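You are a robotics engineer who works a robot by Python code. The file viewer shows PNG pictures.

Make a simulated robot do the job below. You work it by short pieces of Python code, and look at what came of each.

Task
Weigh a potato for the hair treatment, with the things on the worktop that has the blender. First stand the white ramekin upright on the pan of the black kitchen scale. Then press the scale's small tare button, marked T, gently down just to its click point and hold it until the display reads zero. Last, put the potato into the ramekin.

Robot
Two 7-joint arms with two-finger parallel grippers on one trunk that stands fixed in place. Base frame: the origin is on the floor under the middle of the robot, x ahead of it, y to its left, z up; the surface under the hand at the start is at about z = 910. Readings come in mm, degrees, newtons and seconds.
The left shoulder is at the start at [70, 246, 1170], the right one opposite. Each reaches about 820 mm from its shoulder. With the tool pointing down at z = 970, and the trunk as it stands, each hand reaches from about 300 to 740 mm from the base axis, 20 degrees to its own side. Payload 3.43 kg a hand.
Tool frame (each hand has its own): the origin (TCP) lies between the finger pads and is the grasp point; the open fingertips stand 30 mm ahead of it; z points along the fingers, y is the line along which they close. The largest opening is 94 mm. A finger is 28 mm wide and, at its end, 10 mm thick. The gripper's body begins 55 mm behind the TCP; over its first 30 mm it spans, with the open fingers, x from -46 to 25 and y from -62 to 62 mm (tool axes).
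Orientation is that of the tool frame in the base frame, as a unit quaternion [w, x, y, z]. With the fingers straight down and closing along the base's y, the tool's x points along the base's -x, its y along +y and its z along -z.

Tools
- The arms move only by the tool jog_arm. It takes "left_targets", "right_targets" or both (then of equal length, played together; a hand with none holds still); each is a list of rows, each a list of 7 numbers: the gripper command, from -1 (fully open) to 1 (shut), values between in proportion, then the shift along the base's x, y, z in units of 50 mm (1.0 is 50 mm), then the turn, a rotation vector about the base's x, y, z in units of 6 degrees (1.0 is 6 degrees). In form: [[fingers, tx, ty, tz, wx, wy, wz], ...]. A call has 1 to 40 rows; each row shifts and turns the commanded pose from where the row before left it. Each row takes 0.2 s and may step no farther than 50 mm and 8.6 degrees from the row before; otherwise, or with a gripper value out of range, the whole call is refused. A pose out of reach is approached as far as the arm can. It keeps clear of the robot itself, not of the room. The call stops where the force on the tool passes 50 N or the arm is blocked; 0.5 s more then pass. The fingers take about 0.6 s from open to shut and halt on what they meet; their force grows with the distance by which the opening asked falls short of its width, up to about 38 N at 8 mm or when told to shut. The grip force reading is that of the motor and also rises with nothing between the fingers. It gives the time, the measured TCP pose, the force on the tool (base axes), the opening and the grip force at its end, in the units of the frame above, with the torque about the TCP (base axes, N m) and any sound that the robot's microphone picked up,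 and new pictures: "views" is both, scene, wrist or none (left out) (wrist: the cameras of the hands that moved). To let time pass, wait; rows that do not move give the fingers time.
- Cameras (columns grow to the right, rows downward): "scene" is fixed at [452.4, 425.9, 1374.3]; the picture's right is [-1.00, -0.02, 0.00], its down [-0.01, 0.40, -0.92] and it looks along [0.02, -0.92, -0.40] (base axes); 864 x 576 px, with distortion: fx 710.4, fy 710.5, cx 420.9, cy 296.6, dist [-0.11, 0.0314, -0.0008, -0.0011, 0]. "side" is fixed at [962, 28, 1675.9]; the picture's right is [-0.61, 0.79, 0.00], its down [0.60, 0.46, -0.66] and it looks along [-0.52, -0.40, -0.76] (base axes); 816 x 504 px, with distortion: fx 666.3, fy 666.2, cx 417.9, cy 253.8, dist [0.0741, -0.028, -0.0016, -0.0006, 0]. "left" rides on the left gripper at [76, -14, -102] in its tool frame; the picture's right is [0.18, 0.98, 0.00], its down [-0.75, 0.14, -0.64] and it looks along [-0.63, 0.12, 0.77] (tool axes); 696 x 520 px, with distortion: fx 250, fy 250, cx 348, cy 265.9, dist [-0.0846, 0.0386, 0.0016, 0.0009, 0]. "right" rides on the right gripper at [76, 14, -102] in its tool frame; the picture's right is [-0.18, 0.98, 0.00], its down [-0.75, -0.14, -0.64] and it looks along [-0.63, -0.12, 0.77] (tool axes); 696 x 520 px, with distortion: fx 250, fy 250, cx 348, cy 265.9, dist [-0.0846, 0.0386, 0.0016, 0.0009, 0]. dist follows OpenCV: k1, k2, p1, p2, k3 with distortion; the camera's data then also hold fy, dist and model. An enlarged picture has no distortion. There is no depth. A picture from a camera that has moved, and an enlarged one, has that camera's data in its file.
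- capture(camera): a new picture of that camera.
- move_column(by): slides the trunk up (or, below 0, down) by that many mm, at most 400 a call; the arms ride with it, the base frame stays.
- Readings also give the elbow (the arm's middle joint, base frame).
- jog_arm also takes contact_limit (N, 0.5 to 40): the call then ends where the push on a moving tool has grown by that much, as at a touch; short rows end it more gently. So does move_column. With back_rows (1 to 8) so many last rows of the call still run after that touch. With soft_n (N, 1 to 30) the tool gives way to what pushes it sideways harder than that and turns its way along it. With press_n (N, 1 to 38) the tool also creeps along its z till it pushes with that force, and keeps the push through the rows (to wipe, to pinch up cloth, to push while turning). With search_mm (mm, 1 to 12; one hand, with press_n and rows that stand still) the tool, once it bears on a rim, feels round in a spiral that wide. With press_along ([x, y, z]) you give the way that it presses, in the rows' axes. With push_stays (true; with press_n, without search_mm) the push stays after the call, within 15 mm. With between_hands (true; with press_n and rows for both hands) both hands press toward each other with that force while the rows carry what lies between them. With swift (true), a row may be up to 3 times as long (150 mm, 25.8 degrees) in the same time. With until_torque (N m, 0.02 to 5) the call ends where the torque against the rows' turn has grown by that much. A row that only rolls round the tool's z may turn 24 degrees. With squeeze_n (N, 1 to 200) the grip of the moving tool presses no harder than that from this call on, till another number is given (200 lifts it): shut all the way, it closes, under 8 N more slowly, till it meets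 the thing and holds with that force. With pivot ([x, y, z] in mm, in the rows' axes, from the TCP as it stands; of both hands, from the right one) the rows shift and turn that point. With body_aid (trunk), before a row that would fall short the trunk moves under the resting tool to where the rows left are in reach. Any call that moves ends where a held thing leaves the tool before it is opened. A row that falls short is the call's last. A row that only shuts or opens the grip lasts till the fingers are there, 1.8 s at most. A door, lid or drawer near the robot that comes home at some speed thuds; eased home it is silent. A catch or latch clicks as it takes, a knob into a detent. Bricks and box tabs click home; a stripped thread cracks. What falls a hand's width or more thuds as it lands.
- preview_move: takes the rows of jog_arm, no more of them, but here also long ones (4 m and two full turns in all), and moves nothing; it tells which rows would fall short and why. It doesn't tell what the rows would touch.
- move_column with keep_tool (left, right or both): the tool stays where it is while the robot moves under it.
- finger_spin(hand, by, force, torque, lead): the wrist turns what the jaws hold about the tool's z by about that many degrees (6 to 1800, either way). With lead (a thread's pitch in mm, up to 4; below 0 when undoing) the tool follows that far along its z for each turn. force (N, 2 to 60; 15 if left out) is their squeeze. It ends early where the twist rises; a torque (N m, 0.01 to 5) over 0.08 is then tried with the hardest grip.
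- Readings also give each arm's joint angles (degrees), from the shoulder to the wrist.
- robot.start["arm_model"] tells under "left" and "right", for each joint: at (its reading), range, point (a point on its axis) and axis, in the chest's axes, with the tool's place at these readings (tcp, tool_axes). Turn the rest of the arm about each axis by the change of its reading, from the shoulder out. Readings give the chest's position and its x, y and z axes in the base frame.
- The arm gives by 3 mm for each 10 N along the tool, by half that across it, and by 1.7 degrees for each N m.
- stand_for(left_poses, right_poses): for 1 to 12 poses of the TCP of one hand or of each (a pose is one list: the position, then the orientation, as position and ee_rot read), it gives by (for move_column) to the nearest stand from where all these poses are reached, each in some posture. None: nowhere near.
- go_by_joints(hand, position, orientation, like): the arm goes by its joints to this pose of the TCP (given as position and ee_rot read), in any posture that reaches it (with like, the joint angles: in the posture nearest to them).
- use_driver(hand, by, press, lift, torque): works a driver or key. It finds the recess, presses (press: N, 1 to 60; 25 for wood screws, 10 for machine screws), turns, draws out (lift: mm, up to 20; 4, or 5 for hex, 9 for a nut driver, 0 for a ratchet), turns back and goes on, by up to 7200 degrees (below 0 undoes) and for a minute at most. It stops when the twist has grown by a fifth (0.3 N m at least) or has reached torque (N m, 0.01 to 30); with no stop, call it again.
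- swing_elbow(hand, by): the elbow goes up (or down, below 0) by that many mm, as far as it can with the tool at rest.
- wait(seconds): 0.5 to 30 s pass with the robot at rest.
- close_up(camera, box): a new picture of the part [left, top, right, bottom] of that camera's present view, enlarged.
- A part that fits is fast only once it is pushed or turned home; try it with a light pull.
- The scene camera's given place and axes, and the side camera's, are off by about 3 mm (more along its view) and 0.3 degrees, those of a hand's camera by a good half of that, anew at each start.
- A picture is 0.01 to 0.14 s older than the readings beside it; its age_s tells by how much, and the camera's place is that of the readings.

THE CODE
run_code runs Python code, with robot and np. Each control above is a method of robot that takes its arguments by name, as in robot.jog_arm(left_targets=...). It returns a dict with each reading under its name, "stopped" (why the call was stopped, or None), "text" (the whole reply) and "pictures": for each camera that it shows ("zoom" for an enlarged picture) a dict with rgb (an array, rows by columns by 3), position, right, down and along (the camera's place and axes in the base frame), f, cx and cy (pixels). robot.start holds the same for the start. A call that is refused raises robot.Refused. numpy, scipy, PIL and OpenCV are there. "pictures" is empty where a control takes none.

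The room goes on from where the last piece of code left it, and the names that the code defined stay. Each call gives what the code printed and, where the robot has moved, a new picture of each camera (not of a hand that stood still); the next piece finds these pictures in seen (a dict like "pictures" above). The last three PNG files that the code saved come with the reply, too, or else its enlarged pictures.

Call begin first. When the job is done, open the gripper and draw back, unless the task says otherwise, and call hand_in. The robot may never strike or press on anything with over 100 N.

Request:
begin()

```text
The code runs in /workdir/runs/start0.
time: 0.0
left_position: [471.6, -35.8, 1191.0]
left_ee_rot: [0.0, 0.0, 1.0, 0.0]
left_force: [-0.8, 0.3, 0.0]
left_wrist_torque: [-0.02, 0.0, -0.01]
left_width: 94.0
left_grasp_force: 0.0
left_joint angles: [154.0, -9.9, 38.8, 74.2, 19.7, -95.3, 69.4]
left_elbow: [213.6, 179.4, 1412.1]
right_position: [426.4, -433.8, 1146.6]
right_ee_rot: [0.0, 0.001, 1.0, 0.0]
right_force: [-0.4, 1.1, -0.6]
right_wrist_torque: [0.02, 0.01, -0.02]
right_width: 94.0
right_grasp_force: 0.0
right_joint angles: [139.6, 80.8, 63.2, 103.1, 47.0, 142.1, 147.2]
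right_elbow: [128.2, -527.6, 1217.9]
trunk travel left (down, up): [-750.0, 90.0]
chest position: [0.5, 0.3, 1169.3]
chest axes: [[1.0, 0.0002, -0.0001], [-0.0002, 1.0, 0.0002], [0.0001, -0.0002, 1.0]]
at 0 s; pictures: scene, right, left, side
```

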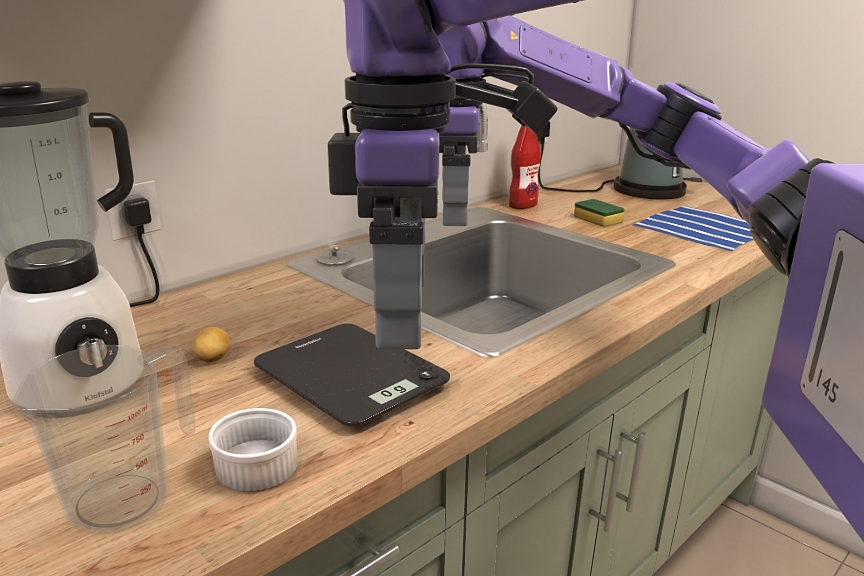

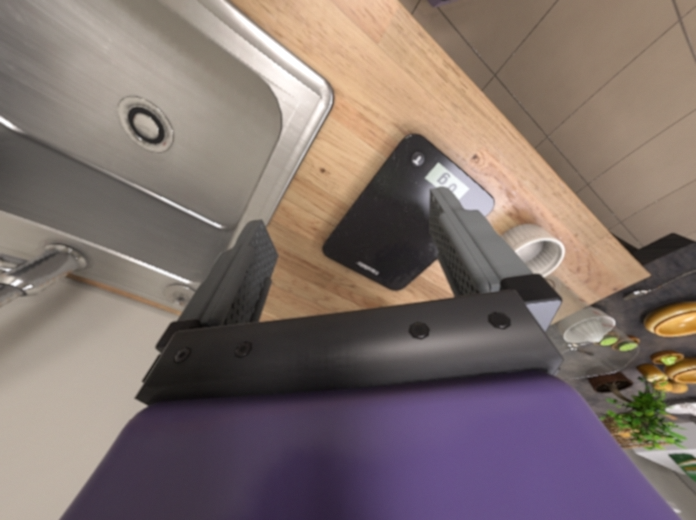

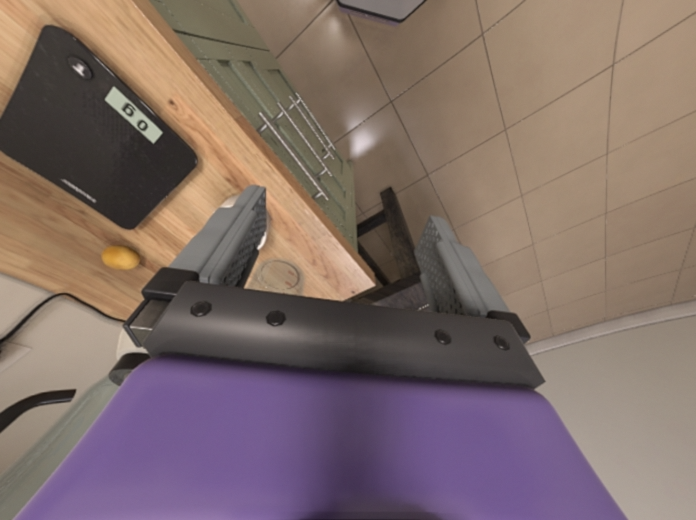

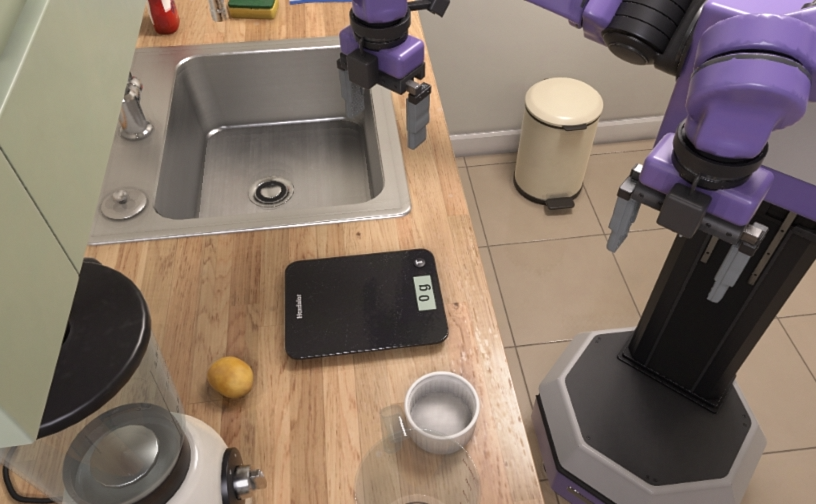

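```python
import numpy as np, cv2
from PIL import Image
print(robot.start.keys())
for k,v in robot.start['pictures'].items():
    print(k,{kk:(vv if kk!='rgb' else vv.shape) for kk,vv in v.items()})
print(robot.start['arm_model'])
r=robot.close_up(camera='side',box=[190,230,510,490])
r=robot.close_up(camera='scene',box=[170,300,470,510])
print(r['text'])
```

```text
dict_keys(['stopped', 'text', 'time', 'left_position', 'left_ee_rot', 'left_force', 'left_wrist_torque', 'left_width', 'left_grasp_force', 'left_joint angles', 'left_elbow', 'right_position', 'right_ee_rot', 'right_force', 'right_wrist_torque', 'right_width', 'right_grasp_force', 'right_joint angles', 'right_elbow', 'trunk travel left (down, up)', 'chest position', 'chest axes', 'pictures', 'arm_model'])
scene {'position': array([ 452.4,  425.9, 1374.3]), 'right': array([-0.9998, -0.0212,  0.    ]), 'down': array([-0.0084,  0.3976, -0.9175]), 'along': array([ 0.0194, -0.9173, -0.3977]), 'f': 710.4, 'cx': 420.9, 'cy': 296.6, 'fy': 710.5, 'dist': array([-0.11  ,  0.0314, -0.0008, -0.0011,  0.    ]), 'model': 'radial', 'age_s': 0.08, 'rgb': (576, 864, 3)}
right {'position': array([ 349.5, -418.3, 1249.2]), 'right': array([1.841e-01, 9.829e-01, 5.000e-04]), 'down': array([ 0.7534, -0.1415,  0.6422]), 'along': array([ 0.6313, -0.1179, -0.7665]), 'f': 250.0, 'cx': 348.0, 'cy': 265.9, 'fy': 250.0, 'dist': array([-0.0846,  0.0386,  0.0016,  0.0009,  0.    ]), 'model': 'radial', 'age_s': 0.066, 'rgb': (520, 696, 3)}
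left {'position': array([ 395.4,  -51. , 1293.4]), 'right': array([-1.853e-01,  9.827e-01, -6.000e-04]), 'down': array([0.7542, 0.1425, 0.641 ]), 'along': array([ 0.63  ,  0.1182, -0.7675]), 'f': 250.0, 'cx': 348.0, 'cy': 265.9, 'fy': 250.0, 'dist': array([-0.0846,  0.0386,  0.0016,  0.0009,  0.    ]), 'model': 'radial', 'age_s': 0.085, 'rgb': (520, 696, 3)}
side {'position': array([ 962. ,   28. , 1675.9]), 'right': array([-0.6093,  0.793 ,  0.    ]), 'down': array([ 0.5992,  0.4604, -0.655 ]), 'along': array([-0.5194, -0.3991, -0.7556]), 'f': 666.3, 'cx': 417.9, 'cy': 253.8, 'fy': 666.2, 'dist': array([ 0.0741, -0.028 , -0.0016, -0.0006,  0.    ]), 'model': 'radial', 'age_s': 0.094, 'rgb': (504, 816, 3)}
{'left': {'at': [153.97, -9.88, 38.8, 74.2, 19.67, -95.27, 69.39], 'range': [[-66.0, 170.0], [-23.0, 147.0], [-147.0, 147.0], [2.0, 144.0], [-164.0, 164.0], [-164.0, 164.0], [-172.0, 172.0]], 'point': [[69.9, 177.3, 0.0], [69.9, 246.5, 0.0], [107.4, 231.7, 76.9], [214.4, 178.6, 243.3], [301.3, 110.1, 252.8], [471.0, -35.6, 211.7], [471.0, -35.6, 156.7]], 'axis': [[0.0, -1.0, 0.0002], [-0.8986, 0.0001, 0.4388], [-0.4323, 0.1714, -0.8853], [0.6218, 0.7677, -0.155], [-0.7461, 0.6408, 0.1808], [-0.8108, -0.3046, 0.4999], [-0.0004, 0.0001, 1.0]], 'slides': [False, False, False, False, False, False, False], 'tcp': [471.1, -35.6, 21.7], 'tool_axes': [[-1.0, 0.0002, -0.0004], [0.0002, 1.0, -0.0001], [0.0004, -0.0001, -1.0]]}, 'right': {'at': [139.58, 80.78, 63.25, 103.08, 47.05, 142.11, 147.17], 'range': [[-66.0, 170.0], [-23.0, 147.0], [-147.0, 147.0], [2.0, 144.0], [-164.0, 164.0], [-164.0, 164.0], [-172.0, 172.0]], 'point': [[69.9, -176.8, 0.1], [69.9, -246.0, 0.1], [78.9, -331.7, 10.8], [127.1, -527.6, 46.8], [229.0, -516.3, 89.4], [426.2, -433.8, 167.2], [426.2, -433.8, 112.2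]], 'axis': [[0.0, -1.0, 0.0002], [0.7614, -0.0001, -0.6483], [0.1039, -0.987, 0.1222], [-0.3919, 0.0723, 0.9172], [0.8669, 0.3628, 0.3418], [0.4696, 0.7276, -0.5001], [0.0003, -0.0001, -1.0]], 'slides': [False, False, False, False, False, False, False], 'tcp': [426.2, -433.8, -22.8], 'tool_axes': [[-1.0, 0.0, -0.0003], [0.0, 1.0, -0.0001], [0.0003, -0.0001, -1.0]]}}
2.68 times; it has an f, cx and cy of its own
at 0 s; pictures: 002_zoom.png, 003_zoom.png
```

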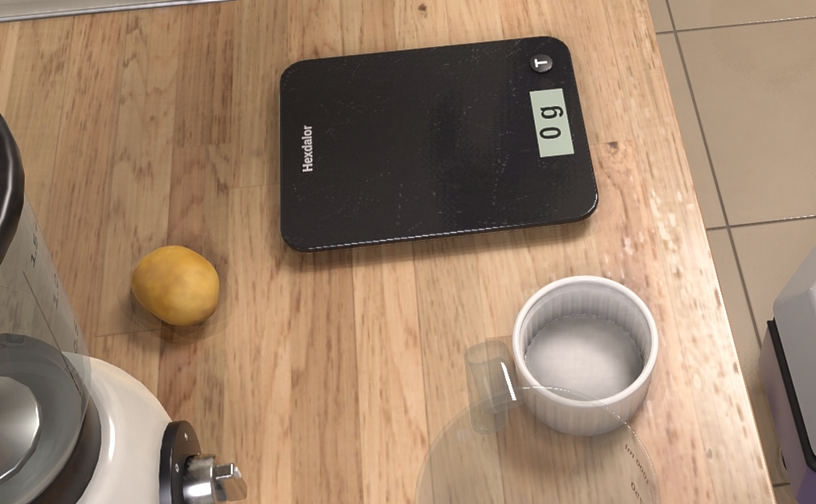

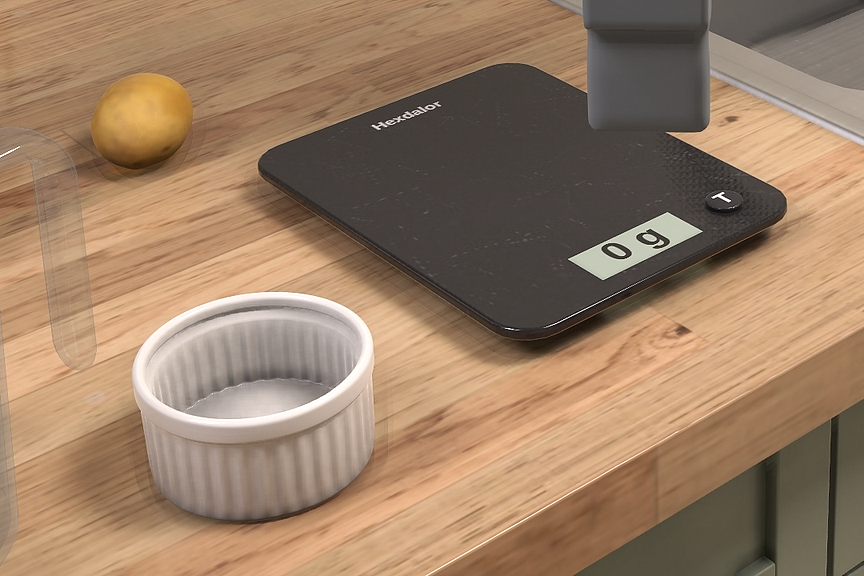

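```python
def ray(c,u,v):
    fy=c.get('fy',c['f'])
    if 'dist' in c and c['dist'] is not None and np.any(c['dist']):
        K=np.array([[c['f'],0,c['cx']],[0,fy,c['cy']],[0,0,1.]])
        p=cv2.undistortPointsIter(np.array([[[u,v]]],float),K,np.array(c['dist'],float),None,None,(3,100,1e-9))[0,0]
    else:
        p=np.array([(u-c['cx'])/c['f'],(v-c['cy'])/fy])
    d=c['right']*p[0]+c['down']*p[1]+c['along']
    return np.array(c['position'],float),d/np.linalg.norm(d)
def onz(c,u,v,z):
    o,d=ray(c,u,v); return o+d*(z-o[2])/d[2]
def tri(*obs):
    A=np.zeros((3,3));b=np.zeros(3);R=[]
    for c,u,v in obs:
        o,d=ray(c,u,v);M=np.eye(3)-np.outer(d,d);A+=M;b+=M@o;R.append((o,M))
    p=np.linalg.solve(A,b)
    return p.round(1),[round(float(np.linalg.norm(M@(p-o))),1) for o,M in R]
def proj(c,P):
    P=np.atleast_2d(np.array(P,float))-c['position']
    X=np.stack([P@c['right'],P@c['down'],P@c['along']],1)
    K=np.array([[c['f'],0,c['cx']],[0,c.get('fy',c['f']),c['cy']],[0,0,1.]])
    d=np.array(c['dist'],float) if c.get('dist') is not None else np.zeros(5)
    return cv2.projectPoints(X,np.zeros(3),np.zeros(3),K,d)[0][:,0]
zs=robot.close_up(camera='side',box=[190,230,510,490])['pictures']['zoom']
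zc=robot.close_up(camera='scene',box=[170,300,470,510])['pictures']['zoom']
print({k:v for k,v in zs.items() if k!='rgb'})
print('T',tri((zs,541,63),(zc,724,198)))
print('potato',tri((zs,176,285),(zc,142,120)))
print('rim centre',tri((zs,585,340),(zc,253,360)))
print('disp',tri((zs,530,92),(zc,668,212)),tri((zs,563,89),(zc,702,231)),tri((zs,574,155),(zc,604,280)),tri((zs,540,157),(zc,569,258)))
print('logo',tri((zs,307,149),(zc,406,115)))
print('knot',tri((zs,613,147),(zc,682,330)))
```

```text
{'position': array([ 962. ,   28. , 1675.9]), 'right': array([-0.6093,  0.793 ,  0.    ]), 'down': array([ 0.5992,  0.4604, -0.655 ]), 'along': array([-0.5194, -0.3991, -0.7556]), 'f': 1299.6, 'cx': 538.5, 'cy': 46.3, 'age_s': 0.094}
T (array([ 461.8, -354. ,  930.5]), [0.1, 0.1])
potato (array([ 758.3, -428.1,  930. ]), [0.1, 0.1])
rim centre (array([ 639.3, -184. ,  954.9]), [1.2, 1.2])
disp (array([ 487.6, -344.5,  928.2]), [0.3, 0.3]) (array([ 471.2, -326.3,  929.1]), [0.4, 0.4]) (array([ 513.4, -284.9,  928. ]), [0.1, 0.1]) (array([ 530. , -302.6,  928.4]), [0.2, 0.2])
logo (array([ 625.7, -438.3,  929. ]), [0.0, 0.0])
knot (array([ 479.1, -274.3,  909.6]), [0.2, 0.2])
at 0 s; pictures: 004_zoom.png, 005_zoom.png
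```

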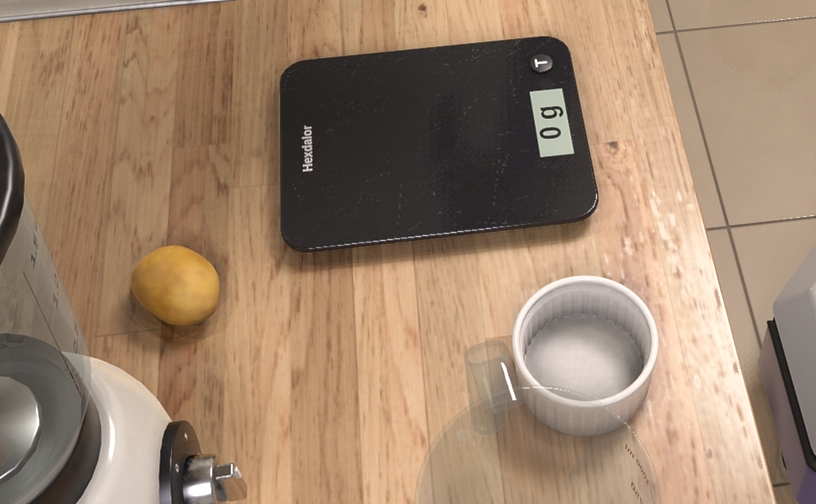

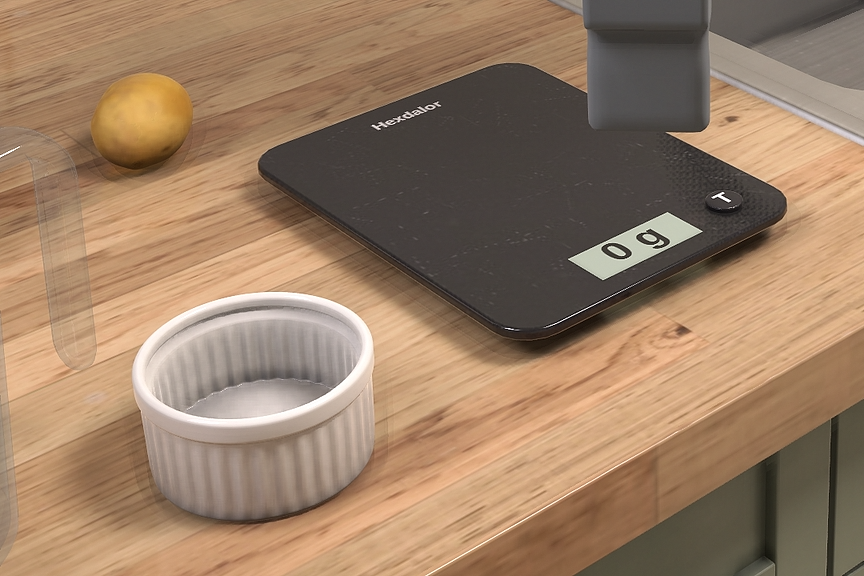

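```python
from scipy.optimize import least_squares
S0=robot.start['pictures']
rs=[(513,340),(585,276),(658,342),(586,405),(535,296),(637,296)]
rc=[(133,373),(265,292),(374,350),(240,430)]
for z in (950,953,956,959):
    print(z,[onz(zs,*p,z).round(1)[:2] for p in rs],[onz(zc,*p,z).round(1)[:2] for p in rc[:3]])
print('scale')
for p in [(280,62),(567,35),(601,217),(282,253)]:
    print(onz(zs,*p,928.5).round(1))
print('jug bottom',onz(S0['scene'],116,500,912).round(1))
print('jug handle tip',tri((zs,490,428),(zc,75,365)))
print('jug handle top',tri((zs,488,350),(zc,45,140)))
print('knob',tri((S0['side'],252,477),(S0['scene'],97,355)))
print('blender lid',onz(S0['scene'],20,90,1280))
a=robot.close_up(camera='side',box=[370,350,510,480])['pictures']['zoom']
b=robot.close_up(camera='scene',box=[0,310,320,550])['pictures']['zoom']
c=robot.close_up(camera='side',box=[190,340,270,410])['pictures']['zoom']
```

```text
950 [array([ 663.1, -221.5]), array([ 599.4, -213. ]), array([ 609.7, -149.7]), array([ 670.3, -160.4]), array([ 630.4, -229.6]), array([ 591. , -178.3])] [array([ 685.9, -180. ]), array([ 648.8, -237.9]), array([ 596.5, -197.3])]
953 [array([ 664.4, -220.5]), array([ 600.9, -212.1]), array([ 611.1, -148.9]), array([ 671.5, -159.6]), array([ 631.8, -228.5]), array([ 592.6, -177.5])] [array([ 684.3, -175.7]), array([ 647.4, -233.2]), array([ 595.4, -192.9])]
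956 [array([ 665.6, -219.5]), array([ 602.4, -211.1]), array([ 612.6, -148.2]), array([ 672.7, -158.9]), array([ 633.2, -227.5]), array([ 594.1, -176.6])] [array([ 682.6, -171.4]), array([ 646. , -228.6]), array([ 594.4, -188.5])]
959 [array([ 666.8, -218.4]), array([ 603.9, -210.1]), array([ 614. , -147.5]), array([ 673.9, -158.1]), array([ 634.5, -226.4]), array([ 595.6, -175.8])] [array([ 681. , -167.1]), array([ 644.7, -223.9]), array([ 593.4, -184.1])]
scale
[ 579.3 -511.6  928.5]
[ 425.8 -356.4  928.5]
[ 544.6 -238.8  928.5]
[ 697.9 -391.3  928.5]
jug bottom [ 769.3 -121.2  912. ]
jug handle tip (array([ 714.6, -198.5,  941.4]), [1.2, 1.2])
jug handle top (array([ 713.3, -197.3, 1041.1]), [0.2, 0.2])
knob (array([ 843.1, -281.7,  990.9]), [1.7, 1.7])
blender lid [ 931.05352917 -379.40106319 1280.        ]
at 0 s; pictures: 006_zoom.png, 007_zoom.png, 008_zoom.png
```

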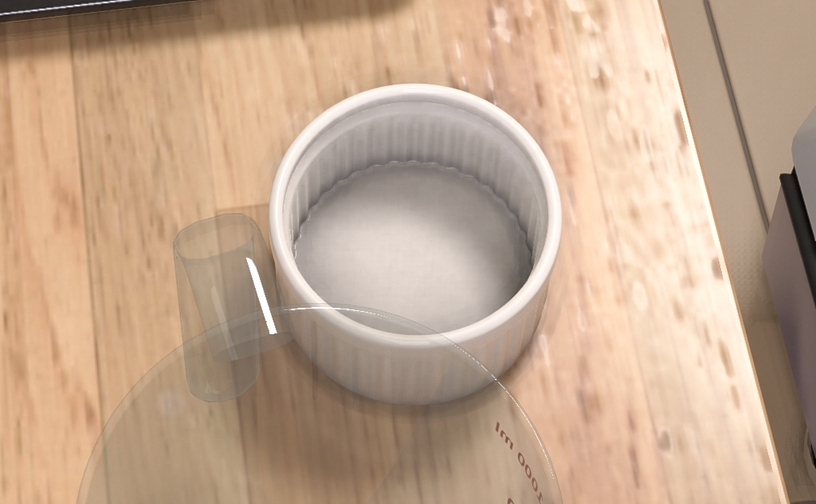

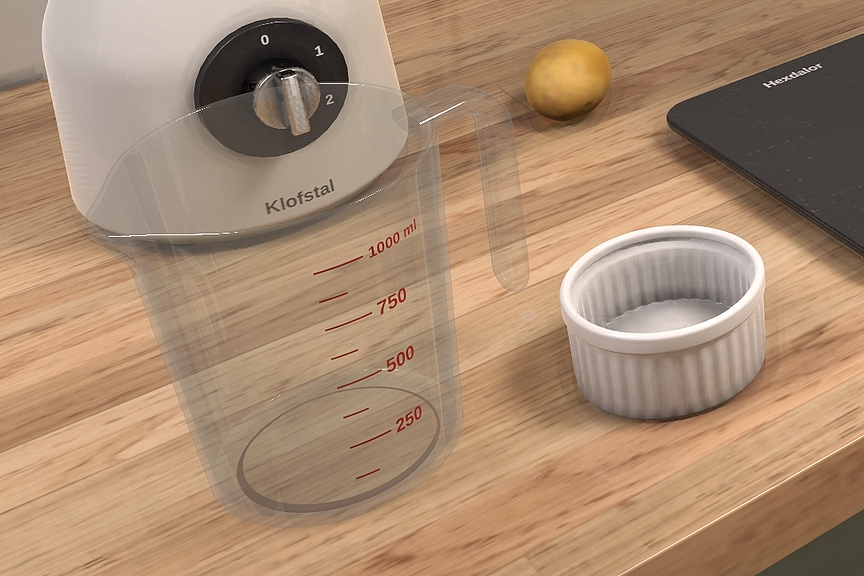

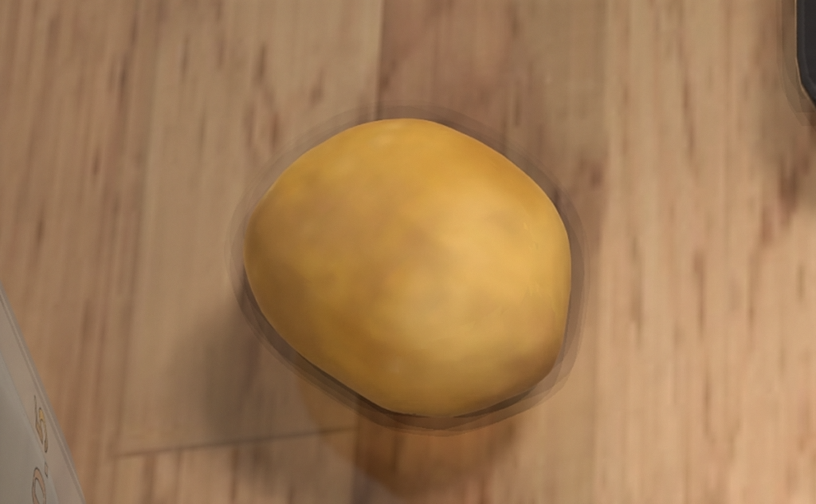

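```python
from scipy.spatial.transform import Rotation as Rot
def q2R(q): return Rot.from_quat([q[1],q[2],q[3],q[0]])
def R2q(R):
    x,y,z,w=R.as_quat(); return [w,x,y,z]
Rdown=q2R([0,0,1,0])
def ori(yaw=0,tilt=0,tdir=0):
    # yaw about base z; then fingers lean by tilt toward heading tdir
    ax=np.array([np.sin(np.radians(tdir)),-np.cos(np.radians(tdir)),0])
    return Rot.from_rotvec(ax*np.radians(tilt))*Rot.from_euler('z',yaw,degrees=True)*Rdown
print(ori(0,30,0).apply([0,0,1]))
# rim points
pa=[(269,218),(415,84),(562,212),(300,135),(520,128)]
P=np.array([onz(a,*p,955)[:2] for p in pa])
f=least_squares(lambda x:np.linalg.norm(P-x[:2],axis=1)-x[2],[638,-186,44]);print(f.x,f.fun)
print('inner',[onz(a,*p,956).round(1) for p in [(284,218),(548,214)]])
print('potato',[onz(c,*p,930).round(1) for p in [(245,245),(571,280),(405,119),(430,416)]])
print('edge',[onz(S0['side'],*p,910).round(0) for p in [(436,90),(490,300),(543,500)]])
print('wall',[onz(S0['scene'],*p,910).round(0) for p in [(165,290),(280,256),(600,168)]])
for yaw in (0,45,90):
    print(yaw,robot.stand_for(right_poses=[[596,-186,965]+R2q(ori(yaw)),[535,-385,985]+R2q(ori(yaw))])['text'])
for tilt in (0,10,20,30,40):
    print(tilt,robot.stand_for(right_poses=[[750,-426,945]+R2q(ori(0,tilt,-15))])['text'])
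```

```text
[ 0.5        0.        -0.8660254]
[ 637.92413994 -184.84279947   44.76211178] [ 0.10441983  0.36734749  0.10304619 -0.27500845 -0.29980506]
inner [array([ 664.4, -215.3,  956. ]), array([ 614.1, -152.1,  956. ])]
potato [array([ 773.2, -454.8,  930. ]), array([ 742.9, -403.7,  930. ]), array([ 738.1, -452. ,  930. ]), array([ 776.3, -403.3,  930. ])]
edge [array([  84., -603.,  910.]), array([ 442., -241.,  910.]), array([644., -36., 910.])]
wall [array([ 911., -664.,  910.]), array([ 747., -833.,  910.]), array([  -20., -1584.,   910.])]
0 by: 0.0
45 by: 0.0
90 by: 0.0
0 by: None
10 by: None
20 by: None
30 by: None
40 by: 0.0
at 0 s; pictures: scene, side
```

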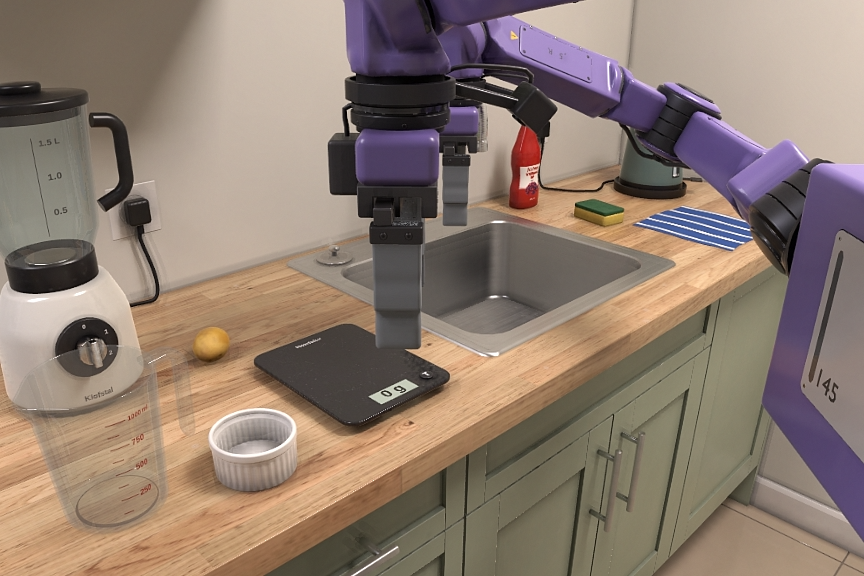

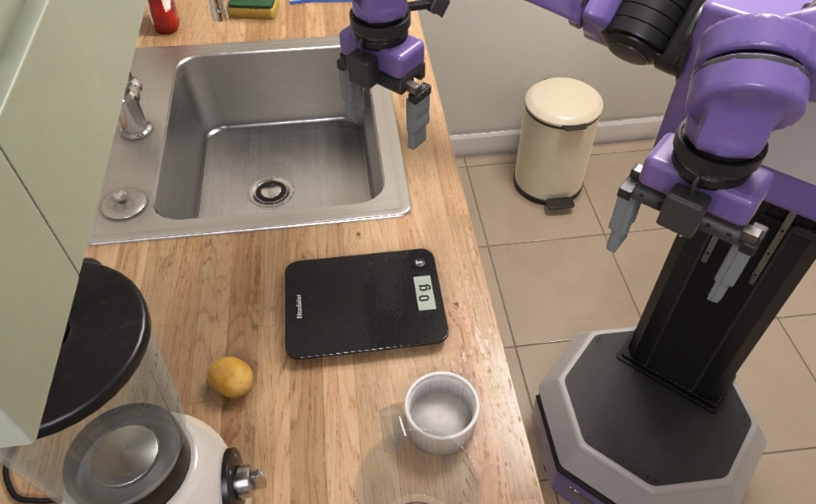

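```python
st=dict(robot.start)
def upd(r):
    for k,v in r.items():
        if k.startswith(('left_','right_','time','chest')): st[k]=v
    return r
def pose(h='right'): return np.array(st[h+'_position'],float), q2R(st[h+'_ee_rot'])
def rows_to(p,R,g,h='right',step=30,astep=6,frm=None,n=None):
    p0,R0=pose(h) if frm is None else frm
    if R is None: R=R0
    d=np.array(p,float)-p0; w=np.degrees((R*R0.inv()).as_rotvec())
    if n is None: n=max(1,int(np.ceil(max(np.linalg.norm(d)/step,np.linalg.norm(w)/astep))))
    return [[float(g)]+list(map(float,d/n/50))+list(map(float,w/n/6)) for _ in range(n)]
def show(r,h='right'):
    print('stopped:',r['stopped'],'| t',r.get('time'),'pos',r[h+'_position'],'q',r[h+'_ee_rot'],'F',r[h+'_force'],'w',r[h+'_width'],'gf',r[h+'_grasp_force'],'\n  J',r[h+'_joint angles'],'elb',r[h+'_elbow'],{k:v for k,v in r.items() if 'sound' in k or 'heard' in k})
def jog(rows,h='right',**kw):
    r=upd(robot.jog_arm(**{h+'_targets':rows},**kw)); show(r,h); return r
def go(p,R,g,h='right',step=30,astep=6,**kw):
    return jog(rows_to(p,R,g,h,step,astep),h,**kw)
def G(w): return float(np.clip(1-2*w/94,-1,1))
def prev(path,h='right'):
    cur=pose(h);rows=[]
    for p,R in path:
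        rows+=rows_to(p,R,-1,h,frm=cur,n=1);cur=(np.array(p,float),R)
    print(robot.preview_move(**{h+'_targets':rows})['text'])
prev([([350,130,1191],Rdown)],'left')
prev([([560,-230,1080],ori(60)),([596,-186,1030],ori(90)),([596,-186,950],ori(90)),([596,-186,1010],ori(90)),([530,-385,1010],ori(90)),([530,-385,968],ori(90))])
prev([([560,-230,1080],ori(0)),([638,-228,1030],ori(0)),([638,-228,950],ori(0))])
for t in (25,30,35,40):
    print(t);prev([([620,-400,1050],ori(-15,t,-15)),([755,-427,945],ori(-15,t,-15))])
```

```text
every row is in reach
every row is in reach
every row is in reach
25
right hand would fall short: row 2 (row 2: the arm is stretched; short by 4.0 mm and 0.0 degrees; the last pose is in reach with the trunk moved by -50.0 mm; with body_aid the robot looks for a place from which the rows are in reach)
30
right hand would fall short: row 1, 2 (row 1: joint 3, 7 at its end (1 is at the shoulder); short by 22.0 mm and 4.0 degrees; another posture of the arm reaches the last pose; with body_aid the robot looks for a place from which the rows are in reach)
35
right hand would fall short: row 1, 2 (row 1: joint 3, 7 at its end (1 is at the shoulder); short by 54.0 mm and 10.0 degrees; another posture of the arm reaches the last pose; with body_aid the robot looks for a place from which the rows are in reach)
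40
right hand would fall short: row 1, 2 (row 1: joint 3, 7 at its end (1 is at the shoulder); short by 76.0 mm and 16.0 degrees; another posture of the arm reaches the last pose; with body_aid the robot looks for a place from which the rows are in reach)
at 0 s; pictures: scene, side
```

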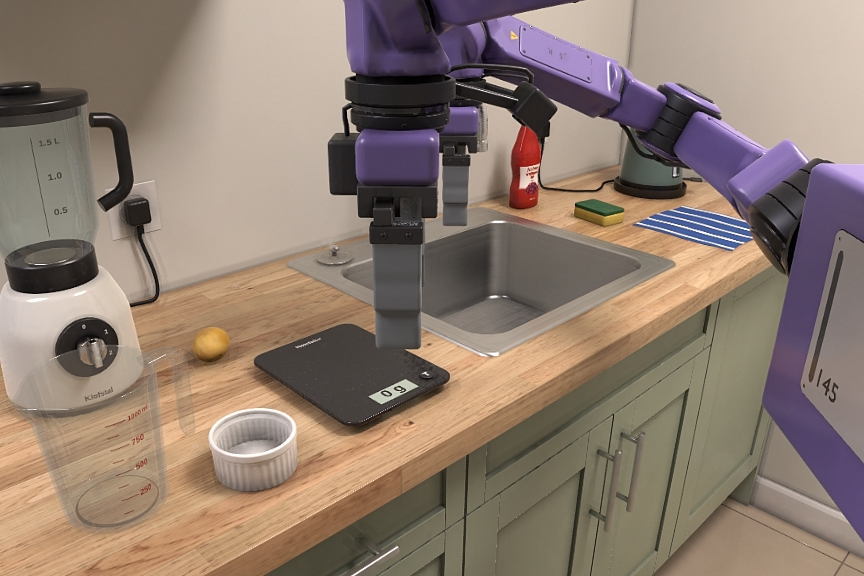

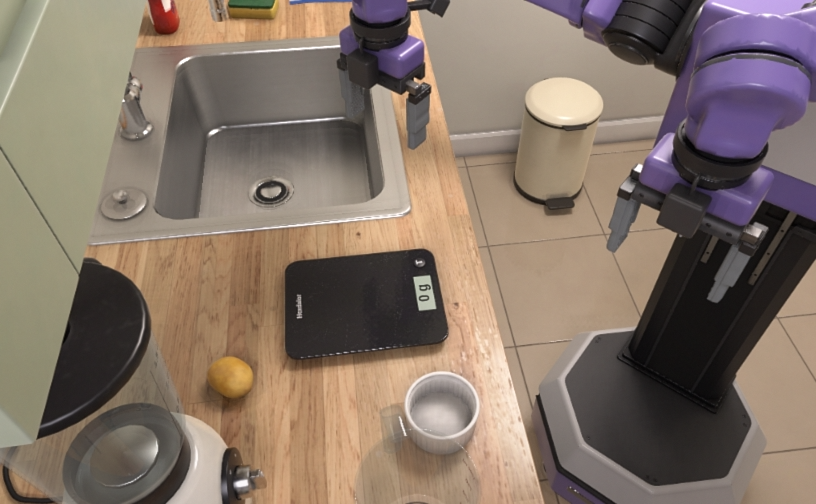

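```python
r=go([340,130,1191],Rdown,-1,'left')
r=go([540,-260,1100],ori(70),G(40))
r=go([596,-185,1025],ori(90),G(40),step=20)
```

```text
stopped: None | t 3.0 pos [340.2, 130.5, 1192.2] q [0.0, 0.0, 1.0, 0.0] F [0.4, 0.2, 1.1] w 94.0 gf 0.1 
  J [159.1, 41.5, 58.0, 120.8, -6.6, -103.9, 95.1] elb [166.9, 417.5, 1380.7] {}
stopped: None | t 6.0 pos [538.1, -260.1, 1100.9] q [-0.004, -0.574, 0.819, 0.0] F [0.4, -0.4, 0.4] w 40.2 gf 0.0 
  J [120.0, 48.2, 69.0, 89.7, 72.3, 113.2, 111.0] elb [260.5, -443.3, 1268.9] {}
stopped: None | t 8.0 pos [598.0, -184.3, 1024.2] q [0.004, -0.706, 0.708, 0.001] F [0.1, -0.1, 0.4] w 40.2 gf 0.1 
  J [107.2, 32.3, 70.9, 75.0, 75.3, 101.4, 98.1] elb [321.7, -378.7, 1235.9] {}
at 8 s; pictures: scene, right, left, side
```

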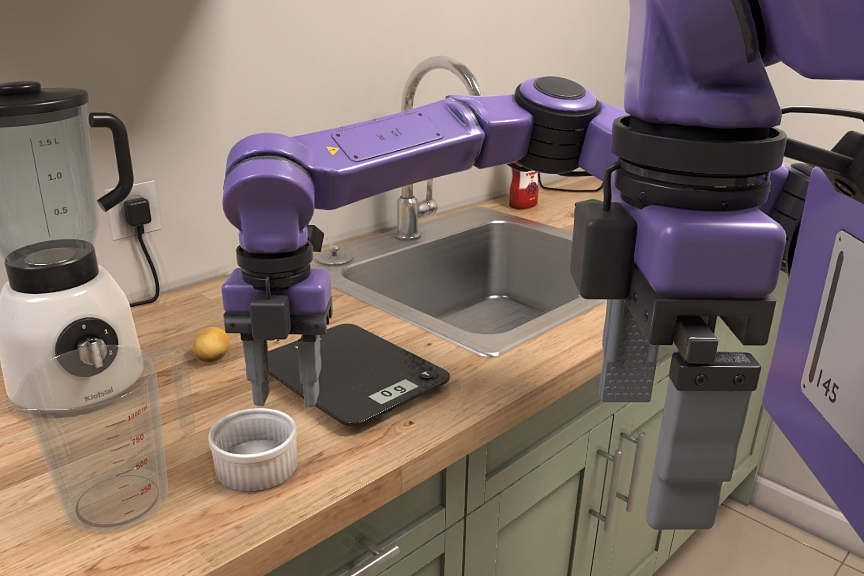

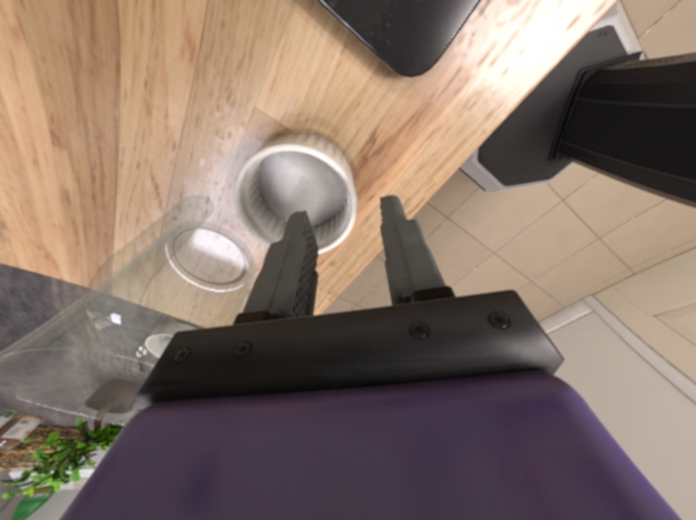

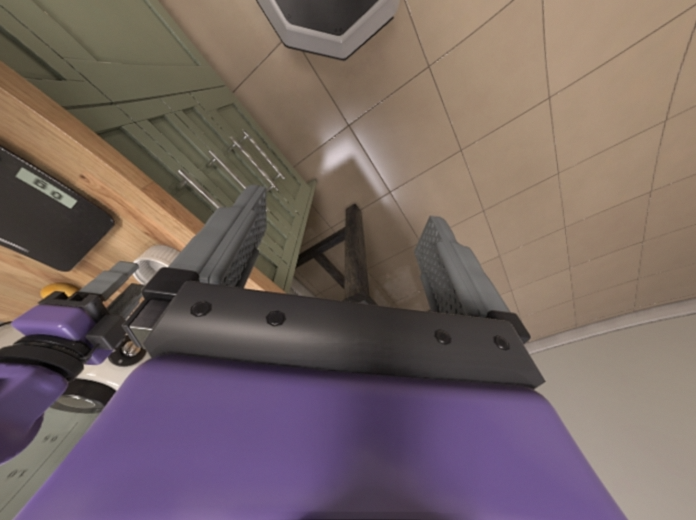

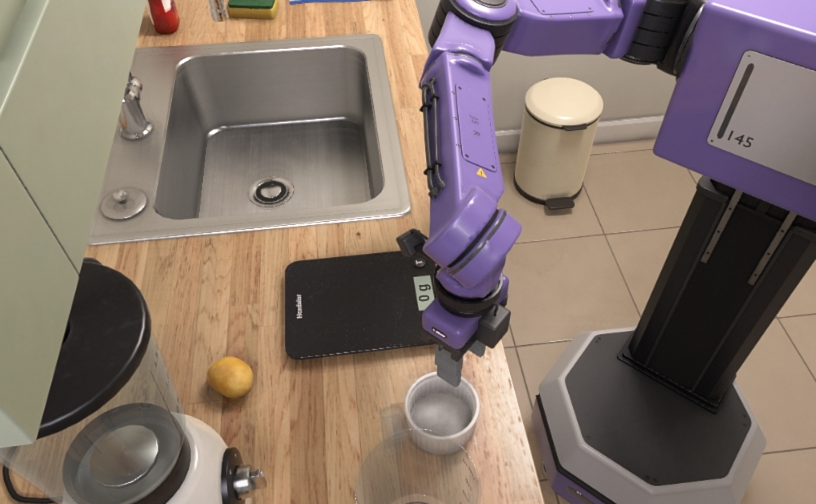

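```python
def circ(cx,cy,z,r,n=48):
    t=np.linspace(0,2*np.pi,n); return np.stack([cx+r*np.cos(t),cy+r*np.sin(t),np.full(n,z)],1)
def tips(h='right',w=None):
    p,R=pose(h); w=st[h+'_width'] if w is None else w
    out=[]
    for s in (1,-1):
        out.append(p+R.apply([[-14,s*w/2,30],[14,s*w/2,30],[14,s*(w/2+10),30],[-14,s*(w/2+10),30],[-14,s*w/2,30]]))
    return out
def over(c,curves,name):
    im=np.ascontiguousarray(c['rgb']).copy()
    for i,cv in enumerate(curves):
        uv=proj(c,cv)
        cv2.polylines(im,[(uv*16).astype(np.int32)],False,[(255,0,0),(0,255,0),(0,0,255),(0,255,255)][i%4],1,cv2.LINE_AA,4)
    Image.fromarray(im).save(name)
def zoom(cam,box): return robot.close_up(camera=cam,box=list(map(int,box)))['pictures']['zoom']
cur=[circ(637.9,-184.8,955,44.7)]+tips()
z1=zoom('right',[220,110,430,270]);over(z1,cur,'o1.png')
z2=zoom('scene',[160,320,400,500]);over(z2,cur,'o2.png')
z3=zoom('side',[370,330,530,470]);over(z3,cur,'o3.png')
```

```text
at 8 s; pictures: o1.png, o2.png, o3.png
```

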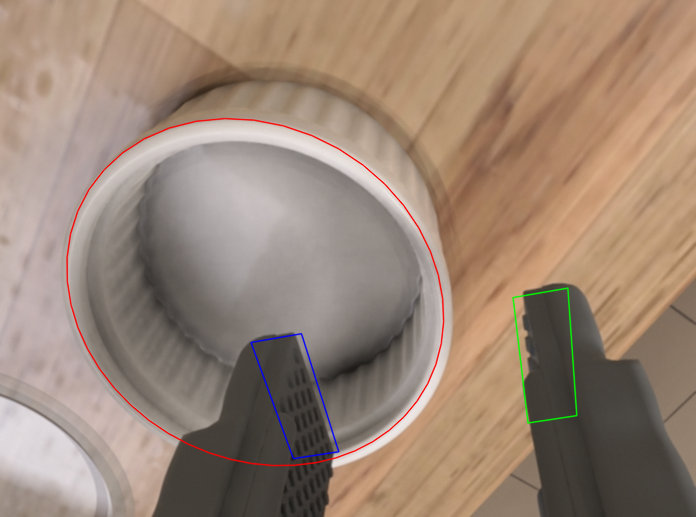

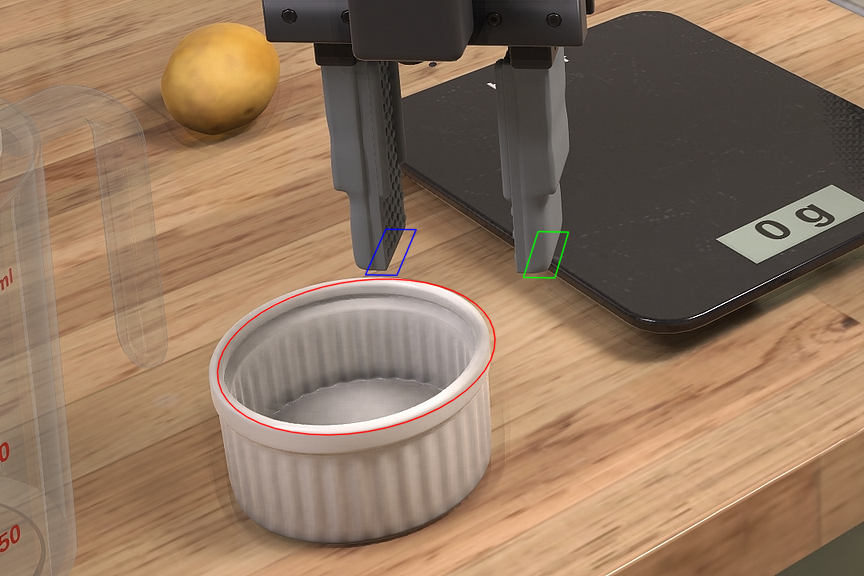

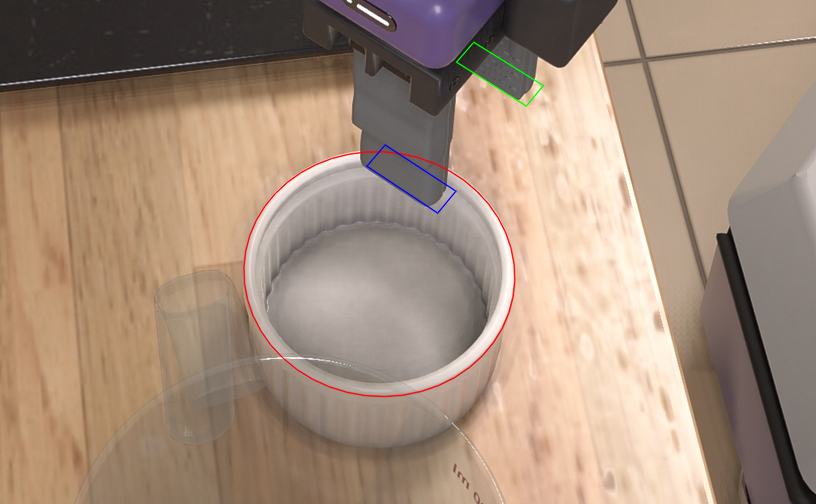

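```python
cmd={'right':(np.array([597.9,-184.9,1024.1]),ori(90)),'left':(np.array([340.,130,1191]),Rdown)}
def jogc(rows,h='right',**kw):
    r=jog(rows,h,**kw)
    if r['stopped'] or any(k in kw for k in('press_n','soft_n')):
        cmd[h]=pose(h); print(r['text'][:400])
    else:
        p,R=cmd[h]
        for x in rows:
            p=p+np.array(x[1:4])*50; R=Rot.from_rotvec(np.radians(np.array(x[4:7])*6))*R
        cmd[h]=(p,R)
    return r
def go(p,R,g,h='right',step=30,astep=6,hold=0,**kw):
    rows=rows_to(p,R,g,h,step,astep,frm=cmd[h])+[[float(g),0,0,0,0,0,0]]*hold
    return jogc(rows,h,**kw)
def still(g,n=3,h='right',**kw): return jogc([[float(g),0,0,0,0,0,0]]*n,h,**kw)
r=go([595,-184,1000],ori(90),G(34),step=12)
r=go([595,-184,962],ori(90),G(34),step=5,contact_limit=5)
cur=[circ(636.5,-184,955,45.3)]+tips()
z1=zoom('right',[180,130,450,330]);over(z1,cur,'o1.png')
z2=zoom('scene',[160,340,400,520])
```

```text
stopped: None | t 9.1 pos [594.0, -183.4, 1000.7] q [0.005, -0.707, 0.707, 0.0] F [0.1, 0.3, 0.1] w 34.3 gf 0.2 
  J [104.9, 32.8, 70.8, 76.5, 74.8, 98.6, 100.5] elb [322.2, -380.1, 1229.0] {}
stopped: None | t 11.2 pos [595.8, -185.3, 962.7] q [0.004, -0.706, 0.708, 0.001] F [-1.1, -0.7, -0.4] w 34.3 gf 0.1 
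  J [100.9, 32.9, 70.5, 76.5, 74.1, 94.2, 102.7] elb [325.6, -379.7, 1212.0] {}
at 11 s; pictures: scene, right, side, o1.png
```

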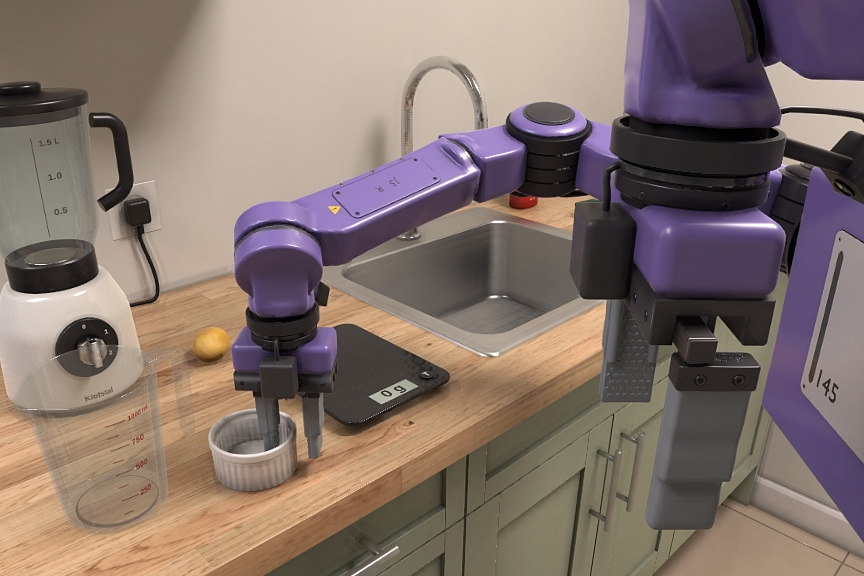

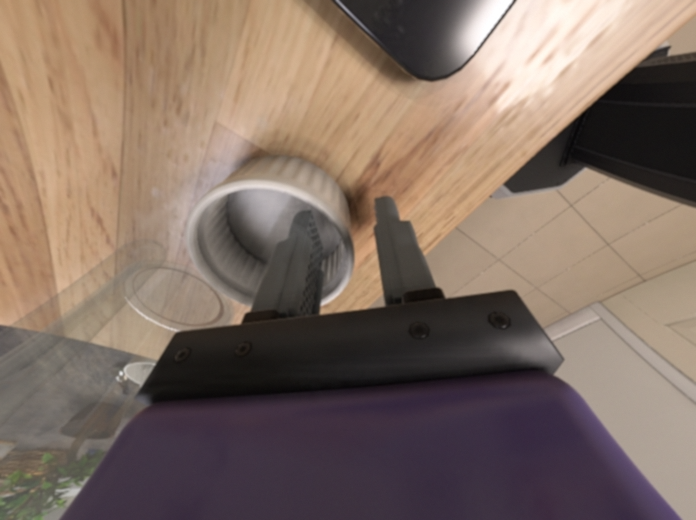

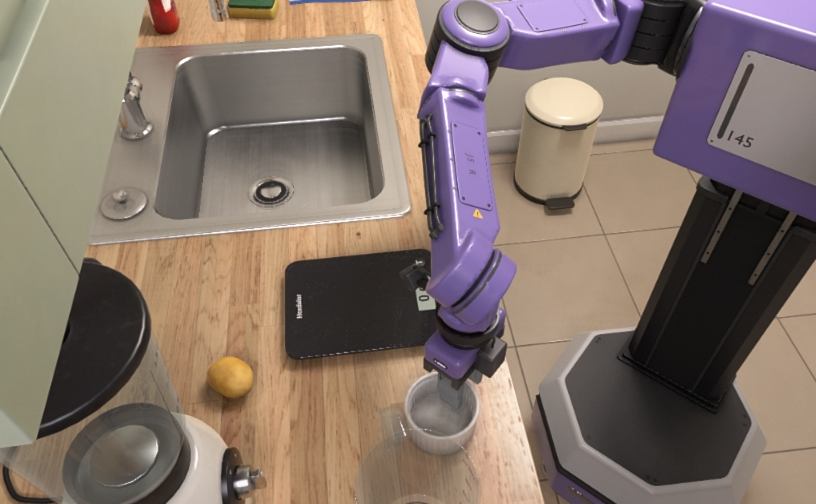

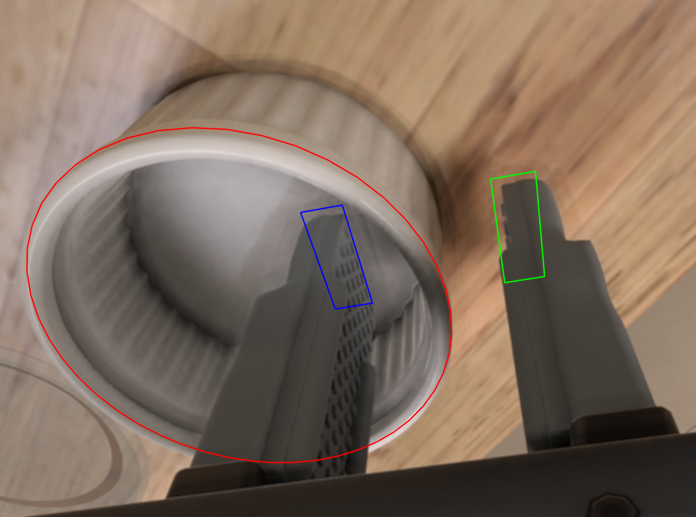

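```python
r=still(G(16),3)
r=still(1,6,squeeze_n=20)
r=go([595,-184,985],ori(90),1,step=5,hold=4)
z2=zoom('scene',[160,340,400,520])
```

```text
stopped: None | t 12.2 pos [595.9, -185.3, 962.5] q [0.004, -0.706, 0.708, 0.001] F [-0.4, 0.0, -0.7] w 16.1 gf 0.0 
  J [100.9, 32.8, 70.5, 76.5, 74.1, 94.2, 102.7] elb [325.6, -379.7, 1212.0] {}
stopped: None | t 14.0 pos [593.8, -184.0, 963.3] q [0.008, -0.707, 0.708, -0.005] F [0.0, -0.7, 3.5] w 7.7 gf 25.1 
  J [101.0, 33.2, 70.7, 77.2, 73.7, 93.6, 103.4] elb [325.3, -380.3, 1206.0] {}
stopped: None | t 15.9 pos [595.3, -184.0, 983.0] q [0.003, -0.707, 0.707, 0.002] F [-0.3, -0.2, -1.8] w 7.3 gf 24.6 
  J [103.3, 32.9, 70.6, 76.6, 74.6, 96.7, 101.4] elb [323.0, -379.5, 1219.5] {}
at 16 s; pictures: scene, right, side, 041_zoom.png
```

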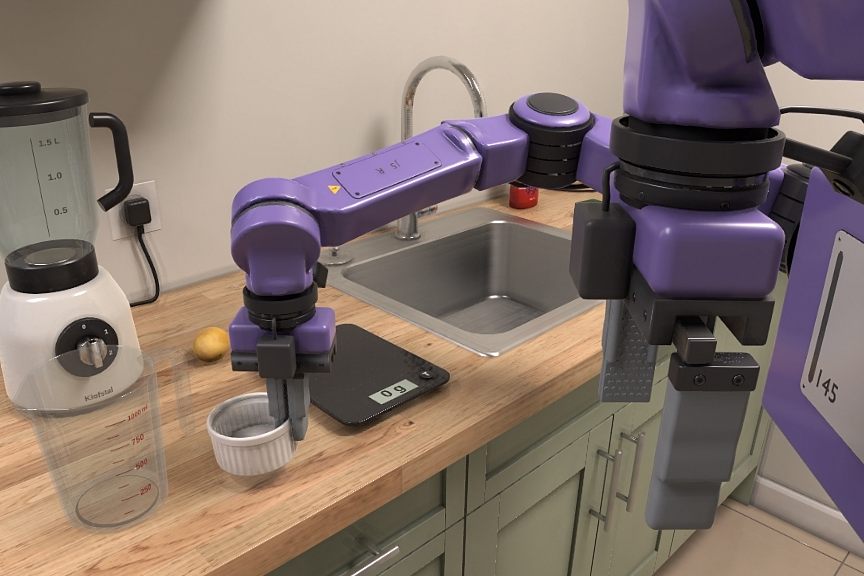

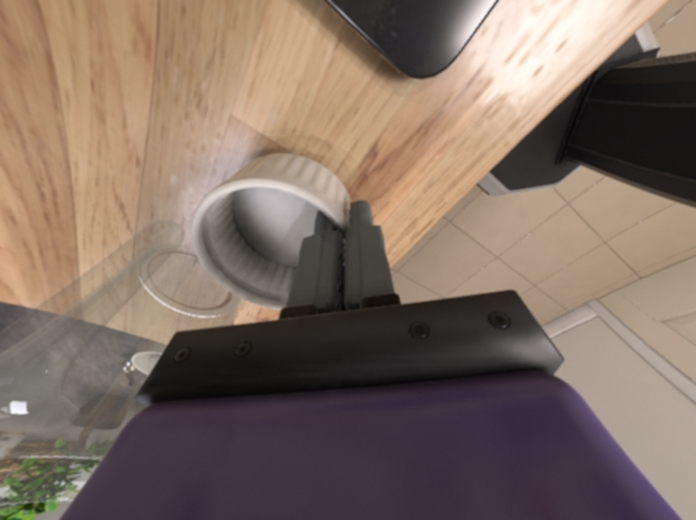

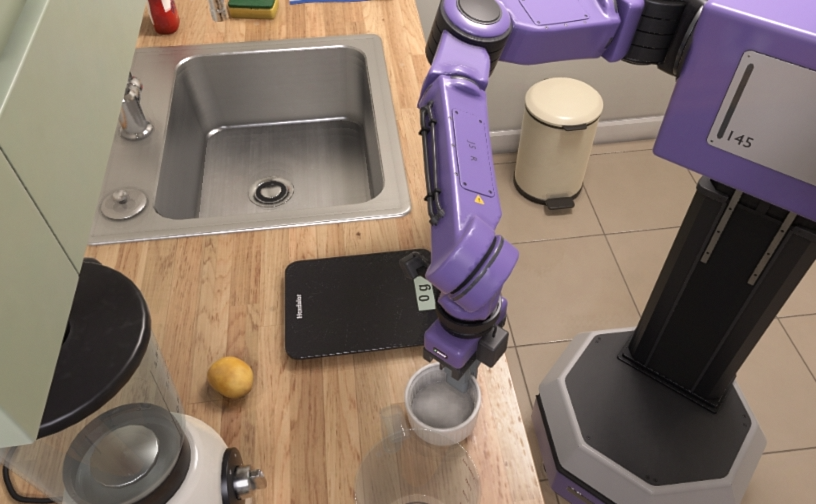

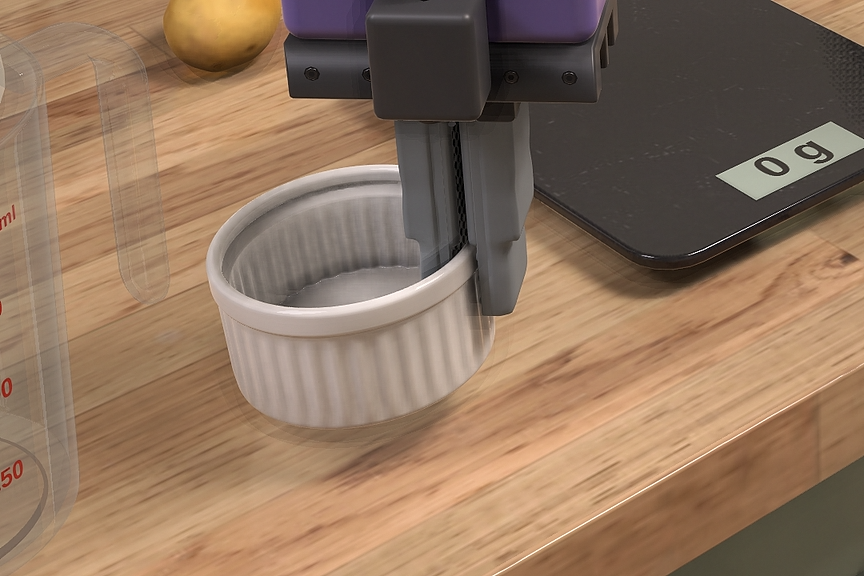

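```python
r=go([590,-190,1020],ori(90,4,0),1,step=10)
r=go([530,-384,1020],ori(90,4,0),1,step=18)
r=go([530,-384,998],ori(90,4,0),1,step=8,hold=4)
z2=zoom('scene',[250,280,460,440])
z3=zoom('side',[270,230,470,380])
```

```text
stopped: None | t 17.3 pos [589.6, -191.3, 1018.8] q [0.03, -0.706, 0.707, -0.023] F [0.1, -0.6, -1.5] w 7.3 gf 24.5 
  J [107.5, 36.7, 71.4, 82.4, 73.0, 96.8, 103.7] elb [309.7, -394.5, 1234.9] {}
stopped: None | t 20.1 pos [530.3, -383.6, 1018.9] q [0.031, -0.706, 0.707, -0.024] F [0.3, 0.1, -2.5] w 7.3 gf 24.1 
  J [116.7, 66.6, 63.1, 94.5, 68.0, 99.8, 84.6] elb [200.9, -503.0, 1219.1] {}
stopped: None | t 21.6 pos [528.6, -383.7, 996.6] q [0.03, -0.706, 0.707, -0.024] F [-0.4, 0.3, -2.0] w 7.3 gf 24.9 
  J [114.4, 67.1, 62.6, 95.1, 68.2, 96.4, 86.3] elb [201.9, -499.9, 1214.8] {}
at 22 s; pictures: scene, right, side, 046_zoom.png, 047_zoom.png
```

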